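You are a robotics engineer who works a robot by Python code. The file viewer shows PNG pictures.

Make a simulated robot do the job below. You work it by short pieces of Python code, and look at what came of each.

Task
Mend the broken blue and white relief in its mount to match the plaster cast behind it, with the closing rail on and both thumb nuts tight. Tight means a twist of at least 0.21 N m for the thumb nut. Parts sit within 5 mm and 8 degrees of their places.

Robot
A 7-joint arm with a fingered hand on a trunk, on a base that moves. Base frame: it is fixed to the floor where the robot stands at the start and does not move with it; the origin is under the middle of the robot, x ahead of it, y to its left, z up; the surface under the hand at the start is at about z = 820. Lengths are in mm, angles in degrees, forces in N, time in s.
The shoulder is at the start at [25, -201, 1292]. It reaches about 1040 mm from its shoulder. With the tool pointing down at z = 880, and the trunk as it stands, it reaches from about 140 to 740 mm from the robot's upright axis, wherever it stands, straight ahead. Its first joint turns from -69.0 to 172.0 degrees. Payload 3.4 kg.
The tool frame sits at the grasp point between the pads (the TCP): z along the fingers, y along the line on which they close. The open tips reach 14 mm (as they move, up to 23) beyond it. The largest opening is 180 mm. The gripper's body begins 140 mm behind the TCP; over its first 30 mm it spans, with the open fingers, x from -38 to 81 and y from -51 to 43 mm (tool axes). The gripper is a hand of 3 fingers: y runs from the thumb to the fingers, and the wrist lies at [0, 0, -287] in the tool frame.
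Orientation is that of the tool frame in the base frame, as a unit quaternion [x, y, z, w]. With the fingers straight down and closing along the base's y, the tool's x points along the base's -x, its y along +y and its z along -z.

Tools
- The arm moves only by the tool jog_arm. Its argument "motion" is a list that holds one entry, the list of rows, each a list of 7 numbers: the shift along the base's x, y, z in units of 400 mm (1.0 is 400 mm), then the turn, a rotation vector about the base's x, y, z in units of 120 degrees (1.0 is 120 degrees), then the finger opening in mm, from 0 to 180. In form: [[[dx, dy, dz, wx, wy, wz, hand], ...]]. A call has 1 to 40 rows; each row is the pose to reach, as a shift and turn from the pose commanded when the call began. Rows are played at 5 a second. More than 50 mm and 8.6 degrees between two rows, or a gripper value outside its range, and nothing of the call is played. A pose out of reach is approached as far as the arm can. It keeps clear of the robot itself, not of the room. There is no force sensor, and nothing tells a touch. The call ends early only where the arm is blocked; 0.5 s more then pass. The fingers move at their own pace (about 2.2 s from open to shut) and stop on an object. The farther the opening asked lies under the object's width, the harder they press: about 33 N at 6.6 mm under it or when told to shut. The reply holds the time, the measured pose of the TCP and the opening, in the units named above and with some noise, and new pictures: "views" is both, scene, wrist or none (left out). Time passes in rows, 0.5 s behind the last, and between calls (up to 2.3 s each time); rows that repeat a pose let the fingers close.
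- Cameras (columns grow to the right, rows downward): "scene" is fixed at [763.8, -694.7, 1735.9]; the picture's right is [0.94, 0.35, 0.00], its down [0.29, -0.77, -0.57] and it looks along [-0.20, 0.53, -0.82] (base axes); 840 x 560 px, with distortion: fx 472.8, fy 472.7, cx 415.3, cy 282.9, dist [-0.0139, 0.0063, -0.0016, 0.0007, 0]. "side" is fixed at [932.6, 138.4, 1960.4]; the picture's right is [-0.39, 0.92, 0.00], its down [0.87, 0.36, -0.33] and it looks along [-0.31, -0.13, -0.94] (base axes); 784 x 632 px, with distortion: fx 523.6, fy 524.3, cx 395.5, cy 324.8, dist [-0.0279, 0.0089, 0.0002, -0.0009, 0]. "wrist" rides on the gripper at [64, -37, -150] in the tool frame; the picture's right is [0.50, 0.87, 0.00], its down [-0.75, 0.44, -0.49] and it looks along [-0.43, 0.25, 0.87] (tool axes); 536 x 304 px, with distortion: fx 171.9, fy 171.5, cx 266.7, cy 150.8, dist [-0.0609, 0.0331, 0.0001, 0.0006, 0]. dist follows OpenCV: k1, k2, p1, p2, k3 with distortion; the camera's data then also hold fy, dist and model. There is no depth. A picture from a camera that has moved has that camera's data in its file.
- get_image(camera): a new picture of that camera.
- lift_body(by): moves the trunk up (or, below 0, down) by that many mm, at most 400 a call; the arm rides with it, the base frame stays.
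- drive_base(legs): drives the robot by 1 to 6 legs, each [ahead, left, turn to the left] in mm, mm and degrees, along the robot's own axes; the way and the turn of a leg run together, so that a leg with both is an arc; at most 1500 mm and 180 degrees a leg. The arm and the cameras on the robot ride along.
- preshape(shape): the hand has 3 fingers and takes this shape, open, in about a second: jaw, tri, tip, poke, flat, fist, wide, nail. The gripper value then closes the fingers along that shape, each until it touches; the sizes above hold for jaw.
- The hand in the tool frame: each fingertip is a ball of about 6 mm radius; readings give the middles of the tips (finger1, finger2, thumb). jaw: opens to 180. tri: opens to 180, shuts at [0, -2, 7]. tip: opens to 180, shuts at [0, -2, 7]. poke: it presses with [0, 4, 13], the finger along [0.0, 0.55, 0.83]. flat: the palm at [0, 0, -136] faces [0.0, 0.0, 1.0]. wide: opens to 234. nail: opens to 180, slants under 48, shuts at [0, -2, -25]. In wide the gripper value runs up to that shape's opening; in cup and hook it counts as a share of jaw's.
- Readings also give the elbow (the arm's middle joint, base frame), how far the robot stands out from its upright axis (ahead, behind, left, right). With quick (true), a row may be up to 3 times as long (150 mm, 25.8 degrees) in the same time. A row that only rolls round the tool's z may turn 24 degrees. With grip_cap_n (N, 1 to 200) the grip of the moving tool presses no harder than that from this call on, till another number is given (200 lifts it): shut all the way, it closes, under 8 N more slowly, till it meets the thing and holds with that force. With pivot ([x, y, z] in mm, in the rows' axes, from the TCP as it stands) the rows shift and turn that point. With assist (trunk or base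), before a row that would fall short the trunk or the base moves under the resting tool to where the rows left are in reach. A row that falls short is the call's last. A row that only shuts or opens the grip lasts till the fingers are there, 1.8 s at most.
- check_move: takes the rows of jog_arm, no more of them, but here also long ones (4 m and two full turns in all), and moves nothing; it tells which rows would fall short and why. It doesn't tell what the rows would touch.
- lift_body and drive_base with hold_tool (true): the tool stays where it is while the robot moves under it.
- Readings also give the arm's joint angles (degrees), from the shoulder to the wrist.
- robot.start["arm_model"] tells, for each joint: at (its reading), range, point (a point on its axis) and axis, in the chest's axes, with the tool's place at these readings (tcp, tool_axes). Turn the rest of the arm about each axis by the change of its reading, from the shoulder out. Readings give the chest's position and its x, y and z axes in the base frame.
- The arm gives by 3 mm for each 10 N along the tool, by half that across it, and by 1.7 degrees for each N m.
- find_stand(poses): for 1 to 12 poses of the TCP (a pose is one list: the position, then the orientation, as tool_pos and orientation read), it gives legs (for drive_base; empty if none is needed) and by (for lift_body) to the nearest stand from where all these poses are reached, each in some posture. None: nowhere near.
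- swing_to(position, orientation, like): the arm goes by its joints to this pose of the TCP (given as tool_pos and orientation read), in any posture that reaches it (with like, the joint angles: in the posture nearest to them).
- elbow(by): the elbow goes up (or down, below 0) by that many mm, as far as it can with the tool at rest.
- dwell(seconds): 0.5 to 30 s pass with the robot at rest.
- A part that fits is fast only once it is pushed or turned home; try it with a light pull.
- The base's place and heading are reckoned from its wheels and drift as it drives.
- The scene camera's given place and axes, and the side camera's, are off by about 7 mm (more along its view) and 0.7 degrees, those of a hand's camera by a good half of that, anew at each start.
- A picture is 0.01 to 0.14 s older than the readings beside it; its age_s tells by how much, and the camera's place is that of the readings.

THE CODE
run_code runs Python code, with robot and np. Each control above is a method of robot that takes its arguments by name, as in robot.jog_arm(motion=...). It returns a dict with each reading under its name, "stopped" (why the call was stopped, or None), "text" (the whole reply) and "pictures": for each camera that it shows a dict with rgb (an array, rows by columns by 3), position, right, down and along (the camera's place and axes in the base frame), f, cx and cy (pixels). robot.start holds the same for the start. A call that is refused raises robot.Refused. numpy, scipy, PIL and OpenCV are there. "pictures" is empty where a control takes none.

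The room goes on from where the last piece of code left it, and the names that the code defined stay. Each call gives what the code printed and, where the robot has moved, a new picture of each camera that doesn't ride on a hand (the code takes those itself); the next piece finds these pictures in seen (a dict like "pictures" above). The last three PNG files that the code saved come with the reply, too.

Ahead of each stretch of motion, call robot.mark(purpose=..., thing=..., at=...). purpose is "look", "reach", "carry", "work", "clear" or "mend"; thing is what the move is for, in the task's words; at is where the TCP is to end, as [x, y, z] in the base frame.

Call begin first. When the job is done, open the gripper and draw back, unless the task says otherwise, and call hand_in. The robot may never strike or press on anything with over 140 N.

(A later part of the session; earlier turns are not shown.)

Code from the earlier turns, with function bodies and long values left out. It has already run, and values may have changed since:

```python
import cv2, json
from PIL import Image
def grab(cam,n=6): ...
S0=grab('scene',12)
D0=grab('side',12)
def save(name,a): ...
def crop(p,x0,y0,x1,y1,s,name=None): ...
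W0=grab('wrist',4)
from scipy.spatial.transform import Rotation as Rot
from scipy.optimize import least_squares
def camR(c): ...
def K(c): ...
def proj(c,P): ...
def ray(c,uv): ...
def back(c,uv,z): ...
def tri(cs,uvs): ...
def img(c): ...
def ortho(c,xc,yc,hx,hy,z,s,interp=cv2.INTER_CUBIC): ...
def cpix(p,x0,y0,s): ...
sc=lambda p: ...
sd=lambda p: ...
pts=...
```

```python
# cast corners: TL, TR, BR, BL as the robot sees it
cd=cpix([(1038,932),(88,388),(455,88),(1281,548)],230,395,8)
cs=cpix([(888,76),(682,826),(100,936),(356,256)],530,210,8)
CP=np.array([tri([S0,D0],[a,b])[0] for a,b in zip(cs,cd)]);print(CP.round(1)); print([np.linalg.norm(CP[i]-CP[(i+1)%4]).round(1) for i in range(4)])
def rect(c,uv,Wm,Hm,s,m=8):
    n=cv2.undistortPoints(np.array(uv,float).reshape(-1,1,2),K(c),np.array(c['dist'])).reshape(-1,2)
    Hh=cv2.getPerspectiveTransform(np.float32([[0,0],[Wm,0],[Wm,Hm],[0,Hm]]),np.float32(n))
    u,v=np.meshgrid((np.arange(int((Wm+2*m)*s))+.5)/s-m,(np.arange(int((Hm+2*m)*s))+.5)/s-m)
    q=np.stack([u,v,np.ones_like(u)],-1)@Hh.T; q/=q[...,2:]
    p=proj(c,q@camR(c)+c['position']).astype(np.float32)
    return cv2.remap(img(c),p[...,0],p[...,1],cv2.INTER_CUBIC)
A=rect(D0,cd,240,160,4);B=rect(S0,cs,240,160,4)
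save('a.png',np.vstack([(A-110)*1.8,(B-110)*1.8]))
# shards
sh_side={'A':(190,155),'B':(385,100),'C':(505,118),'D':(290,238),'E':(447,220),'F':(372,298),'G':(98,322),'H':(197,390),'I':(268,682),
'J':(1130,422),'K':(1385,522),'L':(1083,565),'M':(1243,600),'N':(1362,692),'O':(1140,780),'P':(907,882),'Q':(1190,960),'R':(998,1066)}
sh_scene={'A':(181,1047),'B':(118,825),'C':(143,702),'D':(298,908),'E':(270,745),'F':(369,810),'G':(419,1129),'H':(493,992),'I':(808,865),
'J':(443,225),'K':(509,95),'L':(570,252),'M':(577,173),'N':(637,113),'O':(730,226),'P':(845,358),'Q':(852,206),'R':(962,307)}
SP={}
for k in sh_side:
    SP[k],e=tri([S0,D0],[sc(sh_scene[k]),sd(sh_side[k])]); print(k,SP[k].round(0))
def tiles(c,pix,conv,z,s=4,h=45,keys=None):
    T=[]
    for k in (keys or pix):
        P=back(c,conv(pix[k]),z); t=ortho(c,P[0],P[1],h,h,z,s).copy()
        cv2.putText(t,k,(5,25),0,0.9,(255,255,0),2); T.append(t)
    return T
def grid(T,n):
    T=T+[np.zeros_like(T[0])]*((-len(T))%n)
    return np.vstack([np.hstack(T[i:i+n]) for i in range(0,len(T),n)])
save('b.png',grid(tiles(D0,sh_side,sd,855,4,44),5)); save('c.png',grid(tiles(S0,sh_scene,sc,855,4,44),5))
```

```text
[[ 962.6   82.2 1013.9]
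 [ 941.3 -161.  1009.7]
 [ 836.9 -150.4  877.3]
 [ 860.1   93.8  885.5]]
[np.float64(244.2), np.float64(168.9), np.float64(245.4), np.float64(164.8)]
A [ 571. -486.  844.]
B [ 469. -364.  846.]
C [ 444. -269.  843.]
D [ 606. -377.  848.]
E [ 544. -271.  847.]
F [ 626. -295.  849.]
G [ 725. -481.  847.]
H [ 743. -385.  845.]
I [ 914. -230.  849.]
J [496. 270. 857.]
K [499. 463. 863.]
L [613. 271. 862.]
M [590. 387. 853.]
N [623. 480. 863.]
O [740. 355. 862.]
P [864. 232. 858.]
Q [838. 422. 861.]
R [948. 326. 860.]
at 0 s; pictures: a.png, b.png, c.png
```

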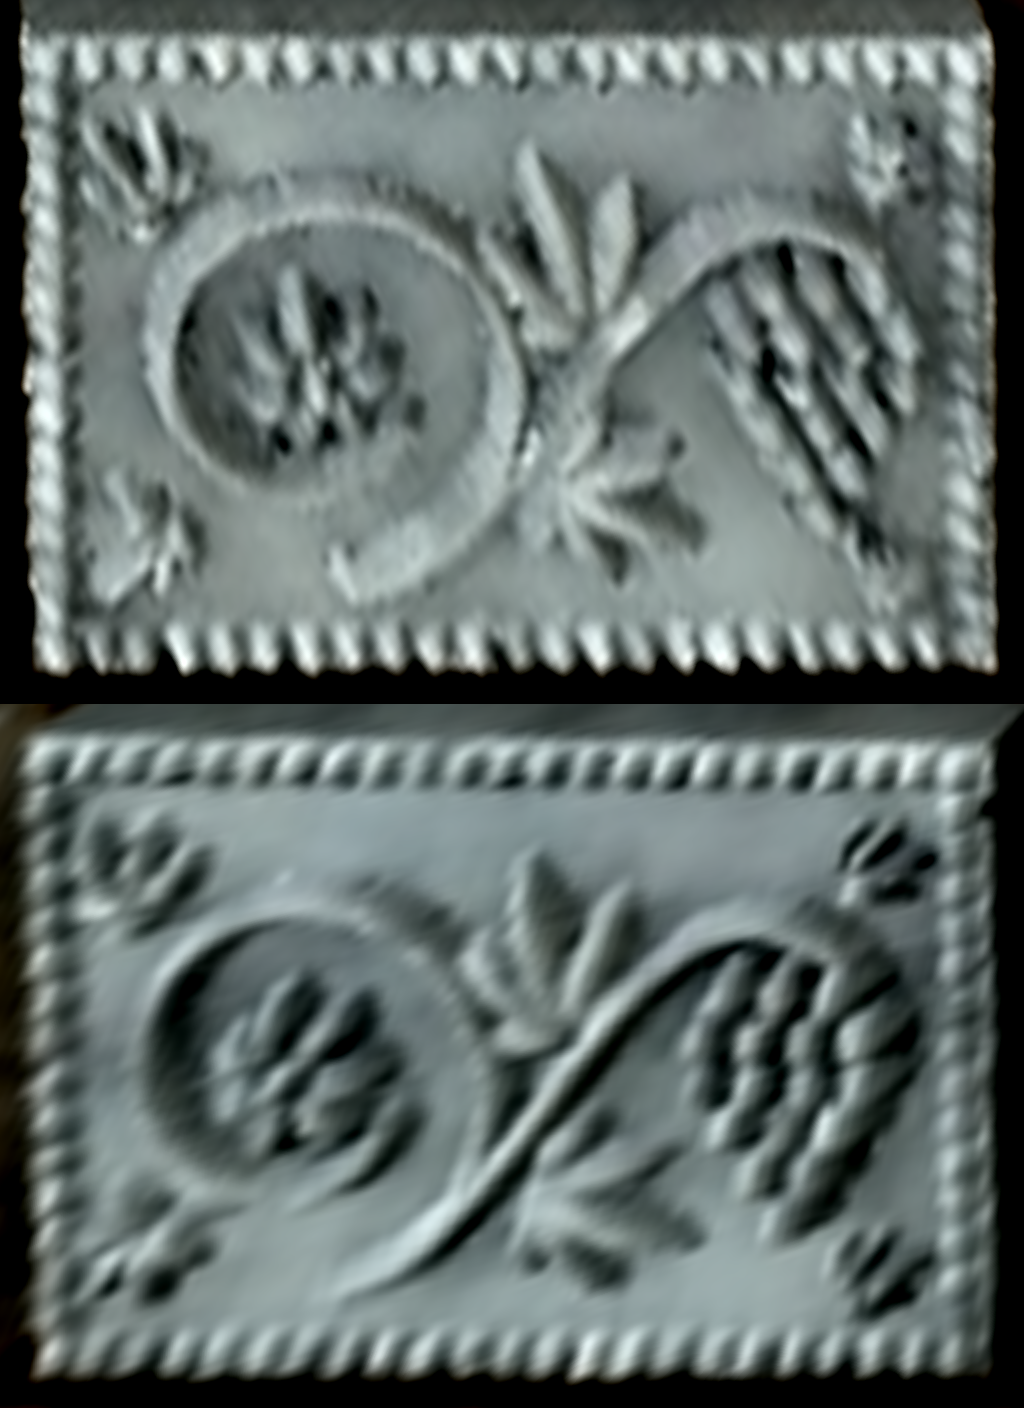

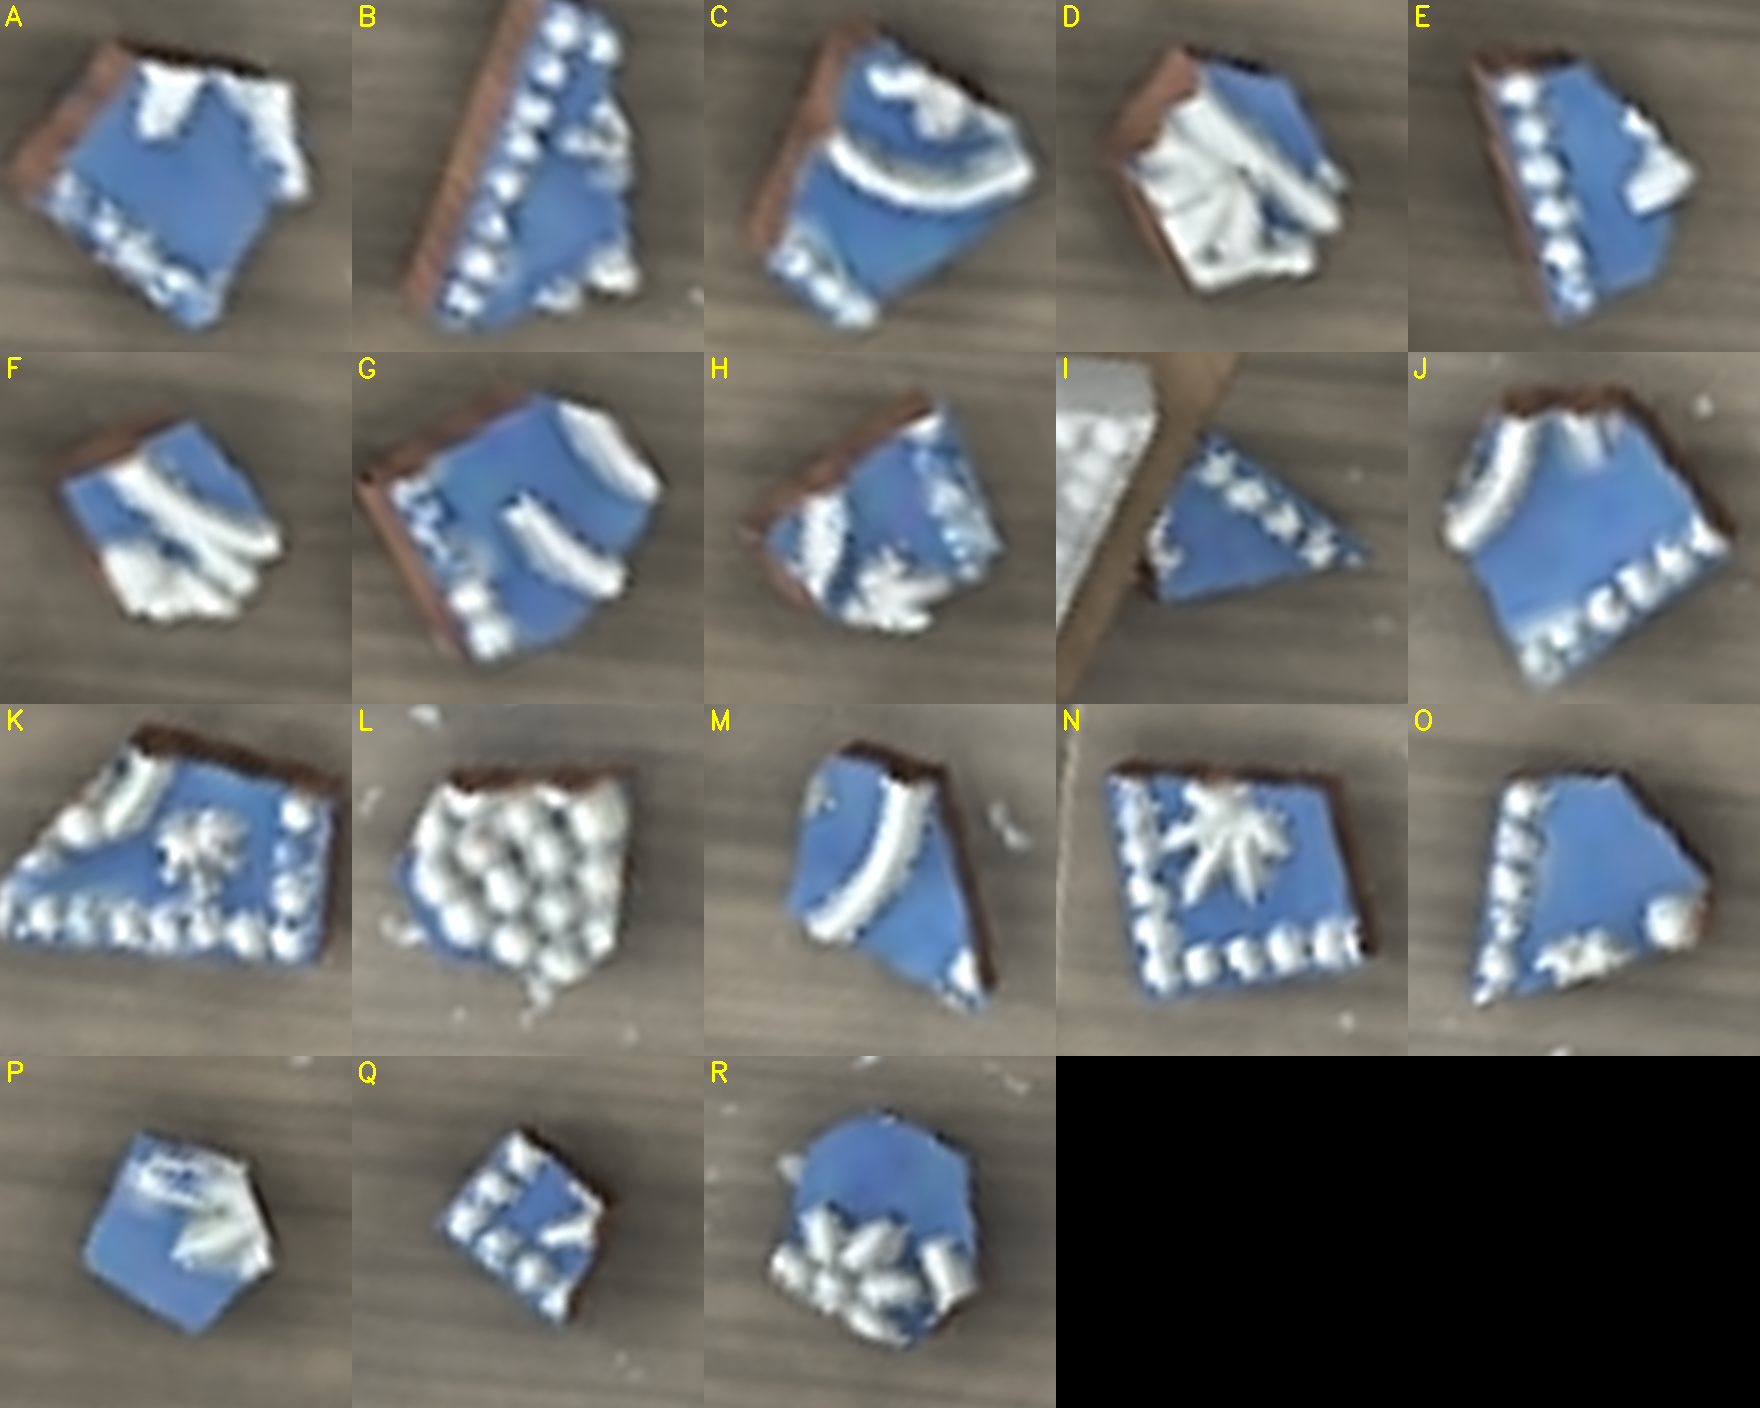

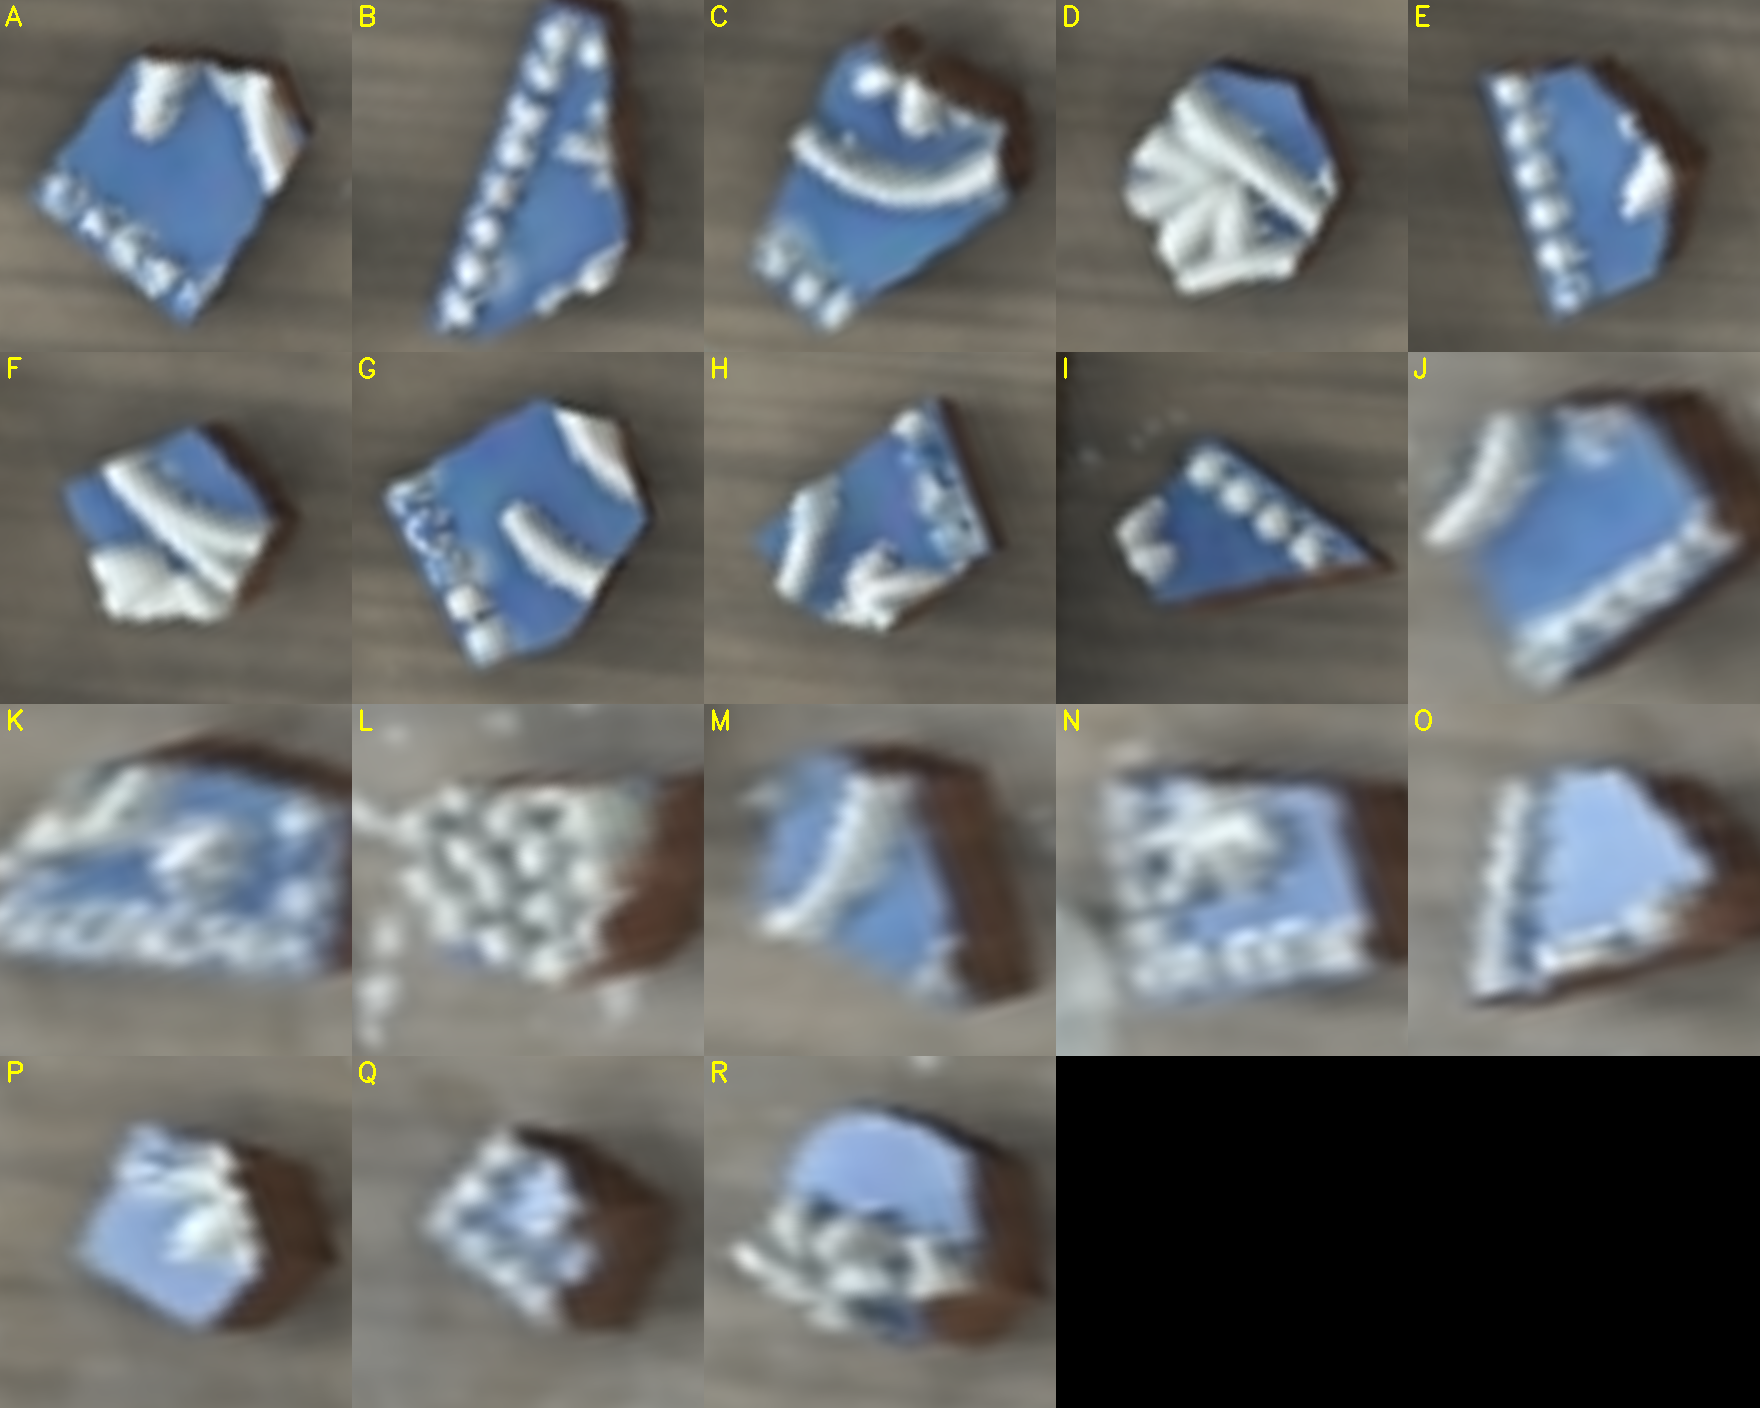

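```python
import time
crop(S0,150,190,360,380,6,'a.png'); crop(D0,190,40,320,200,7,'b.png')
q0=[0,1,0,0]
poses=[[948,326,860]+q0,[838,422,860]+q0,[623,480,860]+q0,[499,463,860]+q0,[914,-230,860]+q0,[725,-481,860]+q0,[571,-486,860]+q0,[444,-269,860]+q0,[480,135,890]+q0,[472,-165,890]+q0,[500,0,870]+q0,[948,326,960]+q0]
r=robot.find_stand(poses=poses); print(r['text'])
r=robot.find_stand(poses=poses[4:11]); print(r['text'])
```

```text
legs: [[225.0, 225.0, 0.0], [0.0, 0.0, 30.0]]
by: 100.0
legs: [[225.0, 0.0, 0.0]]
by: 0.0
at 0 s; pictures: scene, side, a.png, b.png
```

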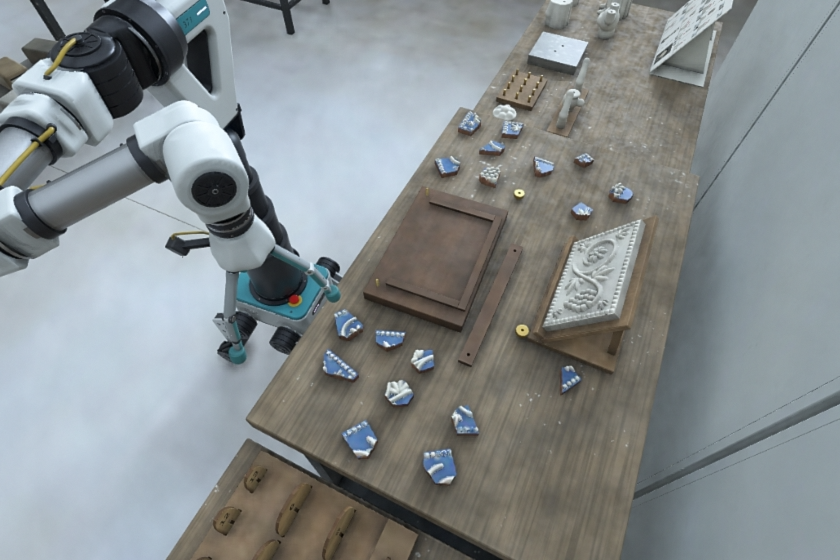

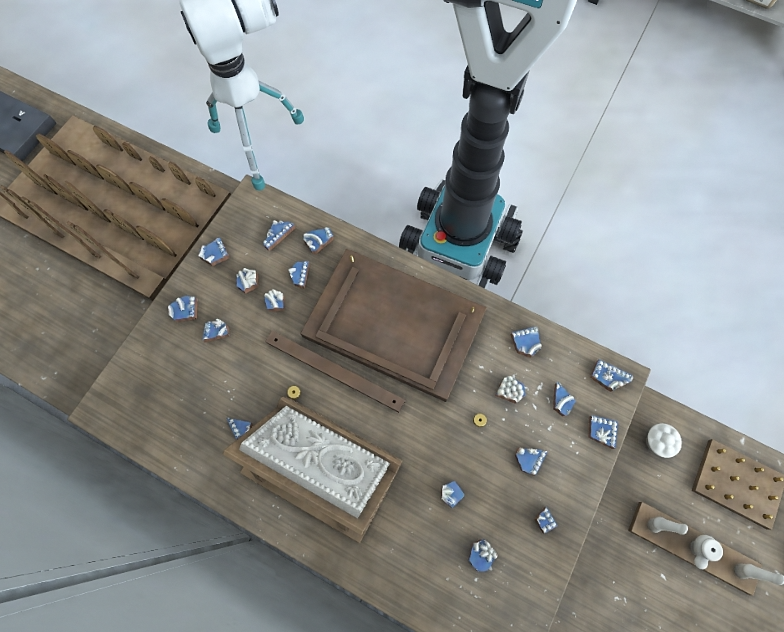

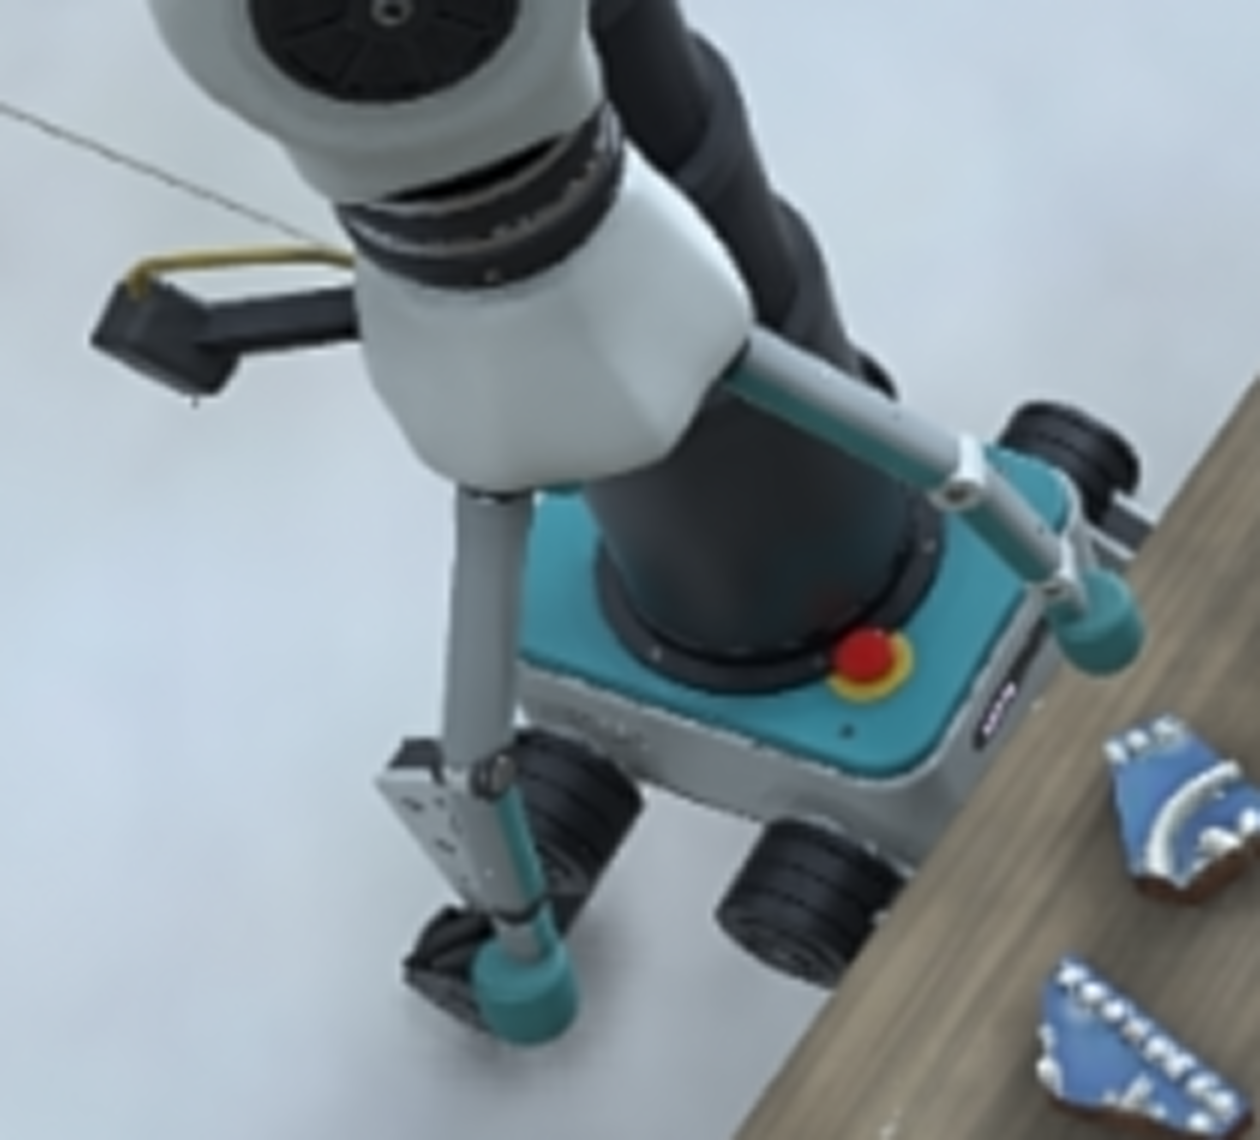

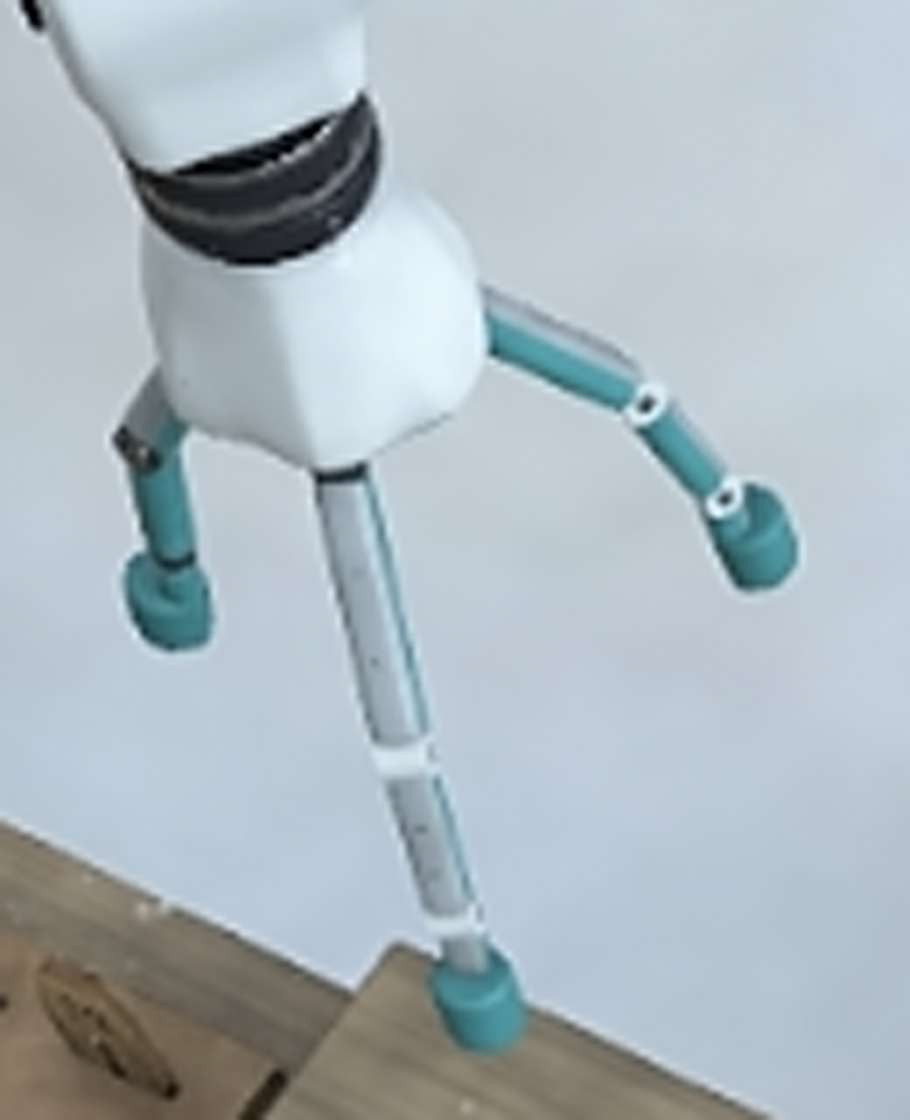

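```python
AM=robot.start['arm_model']; AQ=np.array(AM['at']);AP=np.array(AM['point']);AA=np.array(AM['axis']);AA/=np.linalg.norm(AA,axis=1,keepdims=True);ARG=np.array(AM['range'])
def rod(a,t):
    Kx=np.array([[0,-a[2],a[1]],[a[2],0,-a[0]],[-a[1],a[0],0]]);return np.eye(3)+np.sin(t)*Kx+(1-np.cos(t))*Kx@Kx
def fk(q,full=False):
    R=np.eye(3);t=np.zeros(3);pts=[];ax=[]
    for i in range(7):
        pts.append(R@AP[i]+t);ax.append(R@AA[i])
        Ri=rod(AA[i],np.radians(q[i]-AQ[i])); t=t+R@(AP[i]-Ri@AP[i]); R=R@Ri
    p=R@np.array(AM['tcp'])+t; Rt=R@np.array(AM['tool_axes']).T
    return (p,Rt,np.array(pts),np.array(ax)) if full else (p,Rt)
def Rtool(yaw): return Rot.from_euler('z',yaw,degrees=True).as_matrix()@np.diag([-1.,1,-1])
def ik(p,R,q0,it=150,free7=False):
    q=np.array(q0,float)
    for _ in range(it):
        pp,RR,pts,ax=fk(q,True)
        ew=Rot.from_matrix(R@RR.T).as_rotvec()
        J=np.vstack([np.cross(ax,pp-pts).T,300*ax.T])
        e=np.r_[p-pp,300*ew]
        if free7:
            J=J[:5]; e=np.r_[p-pp,300*np.cross(RR[:,2],R[:,2])[:2]]
        if np.linalg.norm(e)<.3:break
        W=np.ones(7)
        for k in range(3):
            Jw=J*W; dq=np.degrees(Jw.T@np.linalg.solve(Jw@Jw.T+100*np.eye(len(e)),e))
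            bad=((q<=ARG[:,0]+.01)&(dq<0))|((q>=ARG[:,1]-.01)&(dq>0))
            if not bad.any():break
            W[bad]=0
        dq*=min(1,8/np.abs(dq).max()); q=np.clip(q+dq,ARG[:,0],ARG[:,1])
    return q,np.linalg.norm(e)
# radial reach for tool-down, several heights
for dz in (0,70,145):
  for z in (850,900,960):
    ok=[]
    for sgn,rng in((1,range(450,860,10)),(-1,range(450,60,-10))):
        q=AQ.copy();last=None
        for r in rng:
            q,e=ik(np.array([18+r,-194,z-1291-dz]),Rtool(0),q,free7=True)
            if e>1:break
            last=(r,q.round(0).tolist())
        ok.append(last)
    print(dz,z,ok)
```

```text
0 850 [(730, [76.0, 13.0, -84.0, 37.0, 79.0, -81.0, -42.0]), (310, [42.0, 63.0, -73.0, 144.0, 57.0, -91.0, -42.0])]
0 900 [(740, [79.0, 12.0, -83.0, 36.0, 80.0, -84.0, -42.0]), (340, [68.0, 64.0, -89.0, 143.0, 69.0, -86.0, -42.0])]
0 960 [(750, [84.0, 10.0, -82.0, 30.0, 82.0, -89.0, -42.0]), (350, [37.0, 52.0, -41.0, 144.0, 74.0, -115.0, -41.0])]
70 850 [(720, [71.0, 6.0, -84.0, 23.0, 80.0, -74.0, -42.0]), (220, [-19.0, 27.0, -26.0, 144.0, 16.0, -114.0, -41.0])]
70 900 [(730, [74.0, 10.0, -84.0, 32.0, 79.0, -79.0, -42.0]), (290, [8.0, 48.0, -41.0, 144.0, 44.0, -108.0, -36.0])]
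70 960 [(740, [79.0, 11.0, -83.0, 34.0, 80.0, -83.0, -42.0]), (330, [35.0, 58.0, -55.0, 144.0, 63.0, -102.0, -41.0])]
145 850 [(690, [65.0, 8.0, -86.0, 28.0, 78.0, -68.0, -42.0]), (70, [30.0, 65.0, -122.0, 142.0, 0.0, -73.0, -42.0])]
145 900 [(710, [69.0, 8.0, -85.0, 27.0, 79.0, -72.0, -42.0]), (210, [81.0, 57.0, -147.0, 144.0, 28.0, -62.0, -41.0])]
145 960 [(730, [74.0, 6.0, -84.0, 23.0, 80.0, -77.0, -42.0]), (270, [-4.0, 37.0, -31.0, 144.0, 33.0, -115.0, -38.0])]
at 0 s; pictures: none, as the robot has not moved
```

```python
from scipy import ndimage as ndi
def gray(c): return img(c).mean(2)
def blobs(c,thr=9):
    g=gray(c); d=cv2.GaussianBlur(g,(0,0),.8)-cv2.medianBlur(np.uint8(g),7).astype(np.float32)
    mx=(d==ndi.maximum_filter(d,5))&(d>thr); out=[]
    for v,u in zip(*np.nonzero(mx)):
        if 6<u<g.shape[1]-7 and 6<v<g.shape[0]-7:
            w=g[v-6:v+7,u-6:u+7]; ring=np.r_[w[0],w[-1],w[:,0],w[:,-1]]
            if ring.std()>7: continue
            ww=np.clip(d[v-2:v+3,u-2:u+3]-.25*d[v,u],0,None); cy,cx=ndi.center_of_mass(ww); out.append((u-2+cx,v-2+cy))
    return np.array(out)
bs=blobs(S0,5);bd=blobs(D0,7)
Ps=back(S0,bs,838);Pd=back(D0,bd,838)
m=[]
for i,p in enumerate(Pd):
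    if not(380<p[0]<1150 and -560<p[1]<560):continue
    d=Ps-p; j=np.where(np.linalg.norm(d,axis=1)<22)[0]
    for jj in j: m.append((i,jj)); print(p[:2].round(0),d[jj,:2].round(1))
```

```text
[ 392. -463.] [21.5  2.7]
[ 392. -463.] [ 9.2 -7.3]
[ 392. -463.] [ -3.5 -18. ]
[ 396. -411.] [ 7.9 13.6]
[ 396. -411.] [ 8.8 -7.6]
[ 396. -376.] [9.4 9.6]
[ 396. -376.] [ 8.2 -8.2]
[ 538. -414.] [ 8.5 -6.6]
[ 677. -440.] [ 9.2 -3.1]
[ 677. -440.] [ 8.5 -8.5]
[ 677. -440.] [20.4 -4.2]
[ 711. -324.] [10.  11.9]
[ 711. -324.] [ 7.6 -6.9]
[ 766. -266.] [ 8.9 15.6]
[ 766. -266.] [ 7.7 -4.2]
[ 880. -449.] [9.5 8.1]
[ 880. -449.] [ 8.8 -4.4]
[ 833. -309.] [ 8.  -5.8]
[ 850. -330.] [-8.8 15.1]
[ 850. -330.] [ 9.1 14.5]
[ 850. -330.] [ 7.9 -7.1]
[ 885. -331.] [ 8.9 -5.3]
[ 862. -278.] [ 8.4 -5.2]
[ 907. -377.] [ 8.5 -5.8]
[772. -35.] [7.  0.5]
[783. -49.] [-4.1 14.1]
[783. -49.] [ 6.6 -2. ]
[783. -49.] [  5.1 -20.3]
[774. -16.] [7.  1.1]
[774. -16.] [20.3  8.1]
[774. -16.] [  5.5 -19.2]
[785. -29.] [-4.5 14.2]
[785. -29.] [-6.  -6.1]
[ 911. -317.] [ 8.4 -5.7]
[1007. -513.] [11.5 15.1]
[1007. -513.] [10.5  5.2]
[1007. -513.] [10.1 -1.2]
[1007. -513.] [20.5 -2. ]
[1008. -503.] [-15.4   8.4]
[1008. -503.] [10.7  4.8]
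[1008. -503.] [ 9.7 -5.1]
[1008. -503.] [  9.3 -11.4]
[1018. -509.] [ 0.7 11.2]
[1018. -509.] [-0.3  1.3]
[1018. -509.] [-0.7 -5.1]
[1018. -509.] [ 9.7 -5.9]
[1009. -493.] [-15.2  13.5]
[1009. -493.] [-15.6   8.3]
[1009. -493.] [-16.5  -1.4]
[1009. -493.] [ 9.7 -5. ]
[1009. -493.] [  8.7 -14.9]
[ 961. -361.] [11.7 15.7]
[ 961. -361.] [ 9.6 -5. ]
[802.  22.] [ 5.8 -0.9]
[656. 378.] [0.8 6.6]
[749. 187.] [  3.4 -19.7]
[ 985. -353.] [-12.    7.8]
[ 985. -353.] [-14.1 -12.9]
[ 985. -353.] [ 8.6 -6.2]
[ 985. -353.] [  0.2 -15.8]
[1023. -438.] [ 9.2 -9.5]
[784. 137.] [4.7 0.2]
[784. 137.] [19.8  5.3]
[784. 137.] [19.2 -5.9]
[822. 141.] [-18.7   1.8]
[822. 141.] [ 8.5 12.4]
[822. 141.] [-19.3  -9.5]
[1036. -317.] [ 2.6 21.2]
[1036. -317.] [-16.5  -5.9]
[1036. -317.] [ 9.3 -5.4]
[1030. -291.] [-5.7 20.5]
[1030. -291.] [ 9.  -4.9]
[1013. -205.] [ 8.8 -4.4]
[750. 427.] [ 3.6 14.9]
[832. 310.] [6.  1.5]
[832. 310.] [ 8.9 -6.8]
[1030. -137.] [ 8.9 -3.1]
[1035.  -73.] [ 8.6 -2.3]
[1056. -107.] [ 8.7 -2.4]
[1056. -107.] [  2.5 -17.5]
[911. 245.] [6.4 3.9]
[1062.  -45.] [ 2.3 14.5]
[1062.  -45.] [ 9.6 -1.7]
[1056.  -28.] [ 8.5 -2. ]
[933. 440.] [-17.2   0.7]
[933. 440.] [  4.4 -17.2]
[940. 429.] [-3.1 -5.8]
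[940. 429.] [12.7 -6.3]
[948. 430.] [ 7.5 19.6]
[948. 430.] [-11.2  -7.5]
[948. 430.] [ 4.6 -8. ]
[950. 447.] [6.  2.9]
[966. 433.] [-9.9 17. ]
[966. 433.] [9.  8.4]
[966. 433.] [-12.9 -10.7]
[959. 465.] [ -3.7 -14.6]
[1017.  333.] [  3.  -15.6]
[1021.  343.] [6.3 9.9]
[1028.  370.] [ -1. -17.]
[1056.  308.] [ 9.  19.6]
[1056.  308.] [8.4 3.2]
[1057.  319.] [7.8 8.4]
[1057.  319.] [ 7.2 -8.1]
[977. 528.] [ 14.2 -16.2]
[1067.  327.] [9.  9.3]
[1067.  327.] [-2.1  1. ]
[1067.  327.] [ -2.7 -15.4]
[1001.  505.] [-10.    6.4]
[985. 552.] [12.3 15.4]
[1034.  441.] [-11.5   7.1]
[1034.  441.] [ 7.  10.7]
at 0 s; pictures: none, as the robot has not moved
```

```python
m=np.array(m); dd=Ps[m[:,1],:2]-Pd[m[:,0],:2]; X=np.c_[np.ones(len(m)),(Pd[m[:,0],:2]-[700,0])/500]
X2=np.c_[X,X[:,1]**2,X[:,2]**2,X[:,1]*X[:,2]]
ok=(np.abs(dd[:,0]-7)<6)&(np.abs(dd[:,1]-Pd[m[:,0],1]*.015)<3.5)
for t in(3,2,1.5,1.5):
    co=np.linalg.lstsq(X2[ok],dd[ok],rcond=None)[0]; ok=np.linalg.norm((X2@co-dd)*[1,.7],axis=1)<t
print(ok.sum()); TS=bs[m[ok,1]];TD=bd[m[ok,0]]
def dark(c,uv,r=2):
    g=gray(c);u,v=np.round(uv).astype(int); w=g[v-r:v+r+1,u-r:u+r+1]; ww=np.clip(np.percentile(w,65)-w,0,None); cy,cx=ndi.center_of_mass(ww); return np.array([u-r+cx,v-r+cy])
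FE={}
for k in('nutL','nutR','holeL','holeR'): FE[k]=(dark(S0,sc(pts[k][0])),dark(D0,sd(pts[k][1])))
for k in('studLtop','studRtop','mNearR','mFarR','mFarL','mNearL'): FE[k]=(sc(pts[k][0]),sd(pts[k][1]))
def adj(c,p):
    d=dict(c); R=camR(c)@Rot.from_rotvec(np.radians(p[3:6])).as_matrix().T
    d['position']=c['position']+p[:3]; d['right'],d['down'],d['along']=R; return d
crop(W0,150,80,420,304,5,'a.png')
crop(D0,295,240,375,350,10,'b.png'); crop(S0,355,260,480,340,10,'c.png')
```

```text
34
at 0 s; pictures: a.png, b.png, c.png
```

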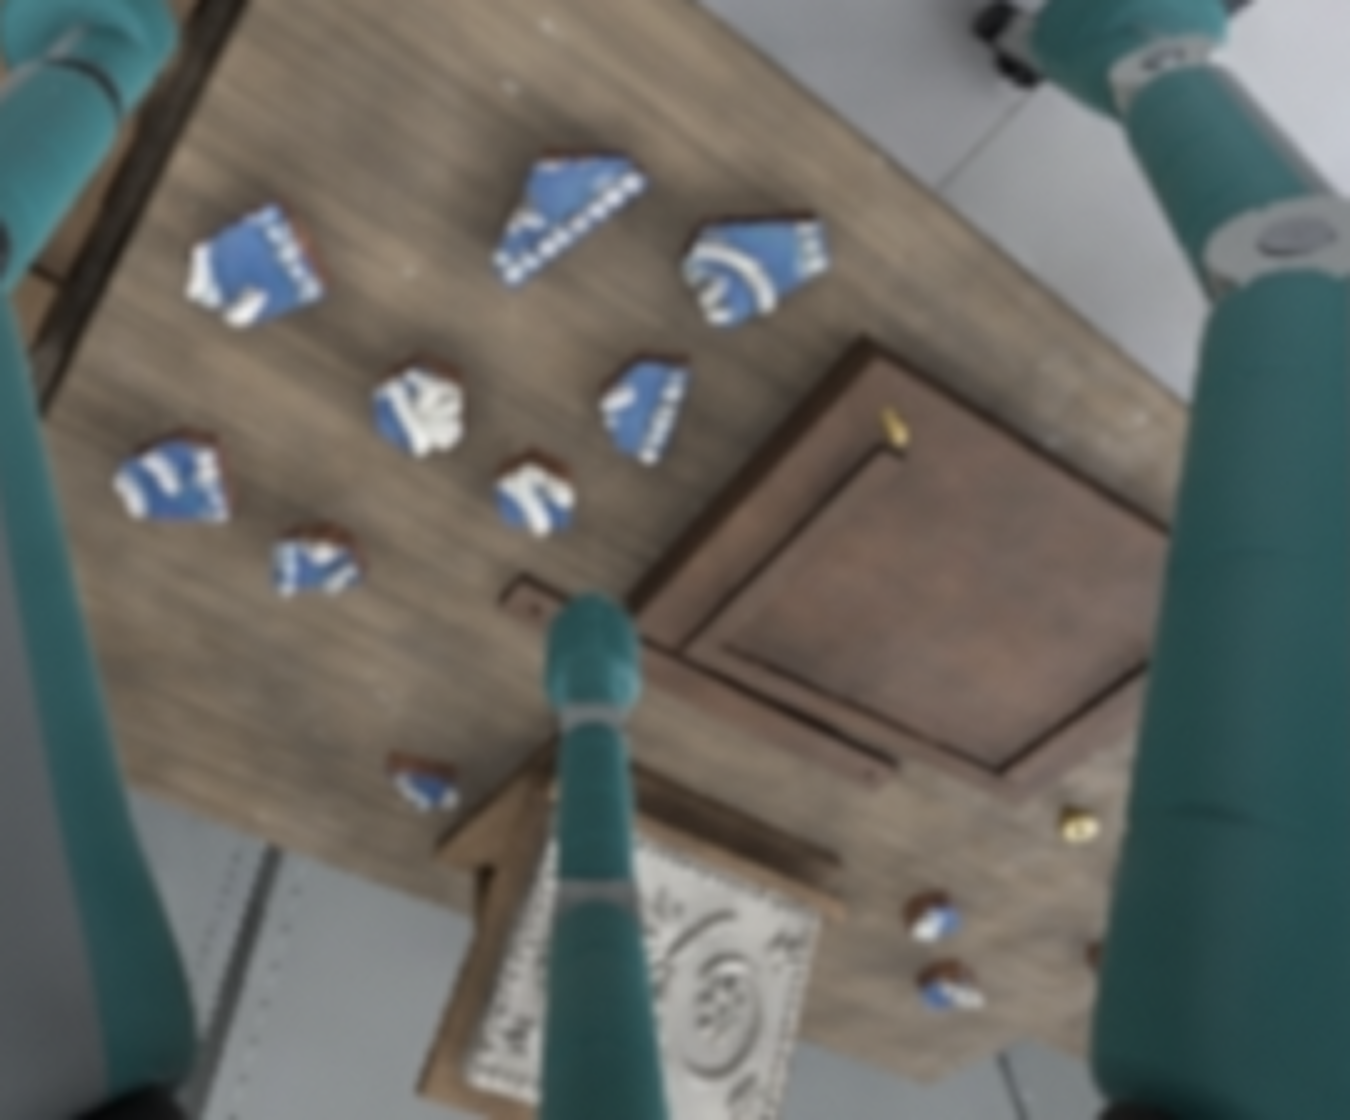

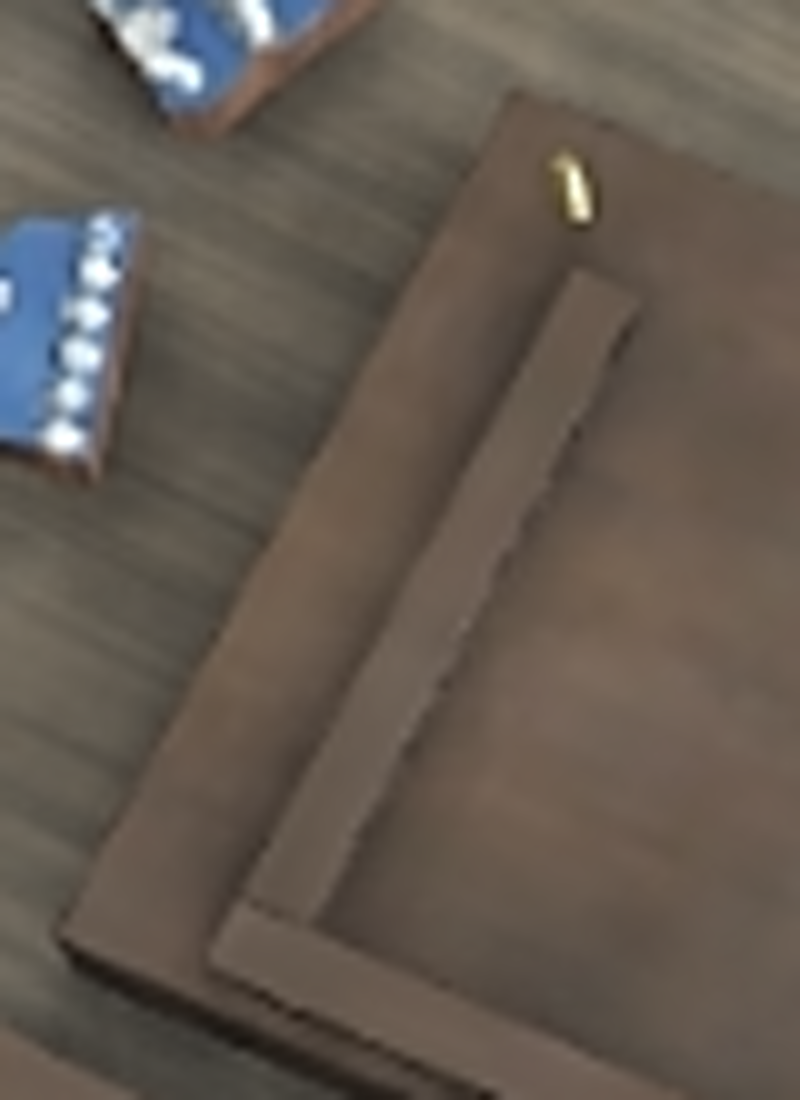

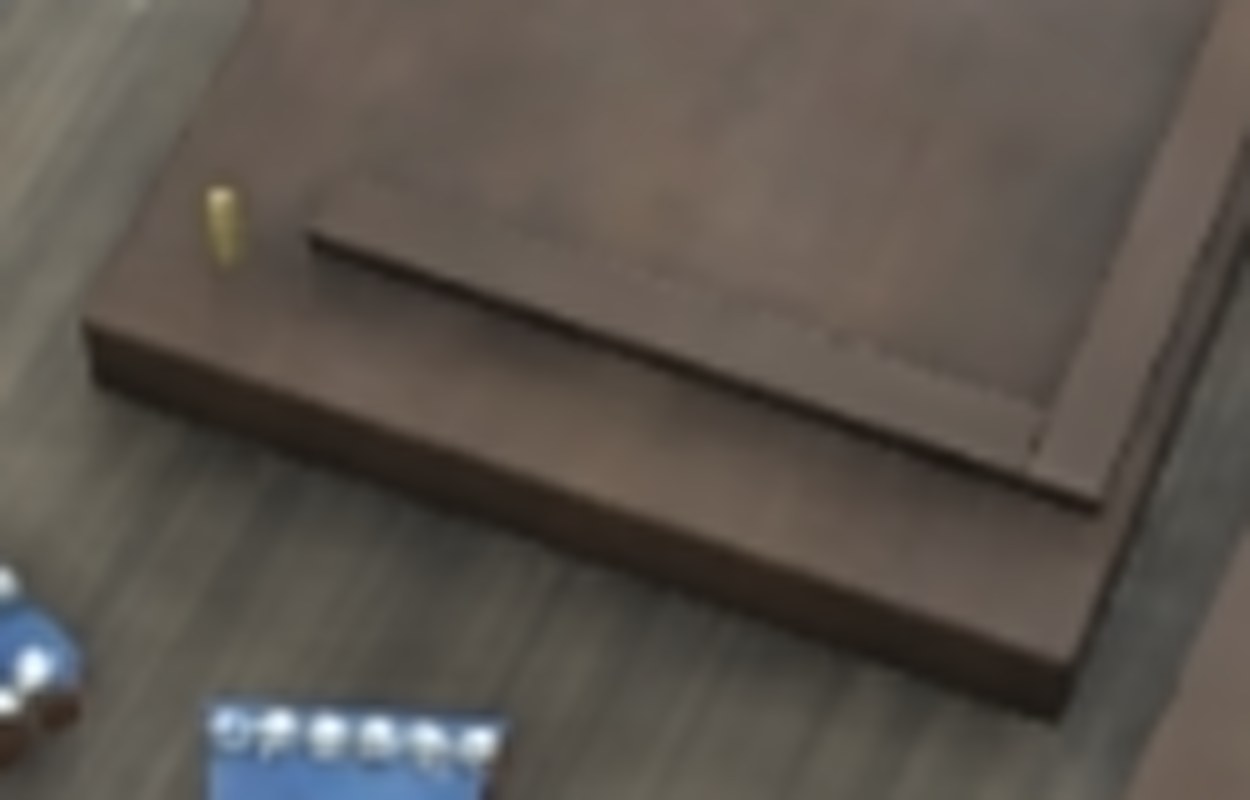

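```python
wp=lambda p:cpix(p,150,80,5)
FE['mNearR']=(cpix((81,318),355,260,10),cpix((514,86),295,240,10))
FE['mFarR']=(cpix((1074,668),355,260,10),cpix((57,938),295,240,10))
FE['studRtop']=(cpix((221,195),355,260,10),cpix((563,162),295,240,10))
FW={'mNearR':wp((872,352)),'holeR':wp((537,608)),'holeL':wp((873,773)),'nutL':wp((1079,829)),'studRtop':wp((899,441))}
SW=[((392,-463),wp((549,24))),((396,-411),None),((538,-414),wp((409,270)))]
def BA0():
    keys=list(FE); nT=len(TS)
    def unpack(x):
        return adj(S0,x[:6]),adj(D0,x[6:12]),adj(W0,x[12:18]),x[18],x[19:19+2*nT].reshape(-1,2),x[19+2*nT:].reshape(-1,3)
    def res(x):
        s,d,w,zt,T,F=unpack(x); T3=np.c_[T,np.full(nT,zt)]
        r=[x[:3]/5,x[3:6]/.5,x[6:9]/5,x[9:12]/.5,x[12:15]/3,x[15:18]/.3,(proj(s,T3)-TS).ravel()/.3,(proj(d,T3)-TD).ravel()/.3]
        for k,P in zip(keys,F):
            sg=.25 if k[:3] in('nut','hol') else .5
            r+=[(proj(s,P)-FE[k][0])/sg,(proj(d,P)-FE[k][1])/sg]
            if k in FW:r.append((proj(w,P)-FW[k])/.4)
        f=dict(zip(keys,F))
        r.append(np.array([f['nutL'][2]-f['nutR'][2],f['holeL'][2]-f['holeR'][2],f['mNearR'][2]-f['mFarR'][2],f['mNearL'][2]-f['mFarL'][2],f['mNearR'][2]-f['mNearL'][2]])/.1)
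        return np.concatenate(r)
    x0=np.r_[np.zeros(18),838,back(D0,TD,838)[:,:2].ravel(),np.array([tri([S0,D0],FE[k])[0] for k in keys]).ravel()]
    o=least_squares(res,x0,loss='soft_l1'); s,d,w,zt,T,F=unpack(o.x)
    print(o.x[:19].round(2),np.sqrt(np.mean(o.fun**2))); cov=np.linalg.inv(o.jac.T@o.jac);print('sd zt',np.sqrt(cov[18,18]))
    for k,P in zip(keys,F):print(k,P.round(1),(proj(w,P)-FW[k]).round(1) if k in FW else '')
    return s,d,w,zt
S1,D1,W1,ZT=BA0()
for k in sh_side: print(k,tri([S1,D1],[sc(sh_scene[k]),sd(sh_side[k])])[0].round(0))
CP=np.array([tri([S1,D1],[a,b])[0] for a,b in zip(cs,cd)]);print(CP.round(1)); print([np.linalg.norm(CP[i]-CP[(i+1)%4]).round(1) for i in range(4)])
```

```text
[-2.5700e+00  2.7600e+00 -4.4300e+00 -5.7000e-01 -3.0000e-02 -1.8000e-01
  4.6100e+00 -1.7400e+00  3.6400e+00  3.1000e-01 -2.5000e-01  1.4000e-01
 -4.0000e-01 -2.8000e-01  1.4000e-01 -2.5000e-01  9.0000e-02  2.0000e-01
  8.1404e+02] 0.5110059096265069
sd zt 5.87455075828968
nutL [703.8 239.8 832.4] [ 0.6 -0.3]
nutR [ 805.1 -157.9  832.4] 
holeL [738.   52.7 826.2] [-0.4 -0.1]
holeR [ 712.4 -250.4  826.2] [-0.2  0.1]
studLtop [481.7 137.5 867.9] 
studRtop [ 472.8 -167.2  871.3] [-0.2 -0.1]
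mNearR [ 447.3 -194.1  843.2] [0.3 0.2]
mFarR [ 681.9 -200.3  843.2] 
mFarL [692.6 157.4 843.2] 
mNearL [459.4 164.3 843.2] 
A [ 573. -491.  829.]
B [ 469. -368.  831.]
C [ 444. -272.  827.]
D [ 608. -380.  832.]
E [ 545. -274.  830.]
F [ 628. -298.  832.]
G [ 728. -485.  829.]
H [ 746. -388.  827.]
I [ 920. -232.  829.]
J [494. 277. 832.]
K [496. 476. 834.]
L [613. 279. 836.]
M [589. 397. 825.]
N [622. 495. 832.]
O [742. 366. 832.]
P [868. 239. 831.]
Q [843. 436. 829.]
R [955. 337. 830.]
[[ 968.8   85.2  993.7]
 [ 946.8 -162.   993.5]
 [ 841.2 -151.2  857.8]
 [ 864.8   97.4  862. ]]
[np.float64(248.2), np.float64(172.2), np.float64(249.7), np.float64(168.3)]
at 0 s; pictures: none, as the robot has not moved
```

```python
ZTOP=ZT+15
CEN={k:back(D1,sd(sh_side[k]),ZTOP)[:2].round(0) for k in sh_side}
CEN['B']=CEN['B']+[2,0]; CEN['K']=CEN['K']+[0,2]
def tile(c,k,s=5,h=48,z=None,poly=None):
    z=ZTOP if z is None else z
    t=np.clip(ortho(c,CEN[k][0],CEN[k][1],h,h,z,s),0,255).astype(np.uint8).copy()
    cv2.putText(t,k,(5,25),0,0.9,(255,255,0),2)
    if poly is not None:
        p=np.c_[(CEN[k][1]+h-poly[:,1])*s-.5,(CEN[k][0]+h-poly[:,0])*s-.5]
        cv2.polylines(t,[np.int32(p*16)],True,(255,0,0),1,cv2.LINE_AA,4)
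    return t
def sheet(keys,cams,name,polys=None,**kw):
    save(name,np.vstack([np.hstack([tile(c,k,poly=None if polys is None else polys[k],**kw) for k in keys]) for c in cams]))
sheet('ABC',[D1,S1],'a.png');sheet('DEF',[D1,S1],'b.png');sheet('GHI',[D1,S1],'c.png')
```

```text
at 0 s; pictures: a.png, b.png, c.png
```

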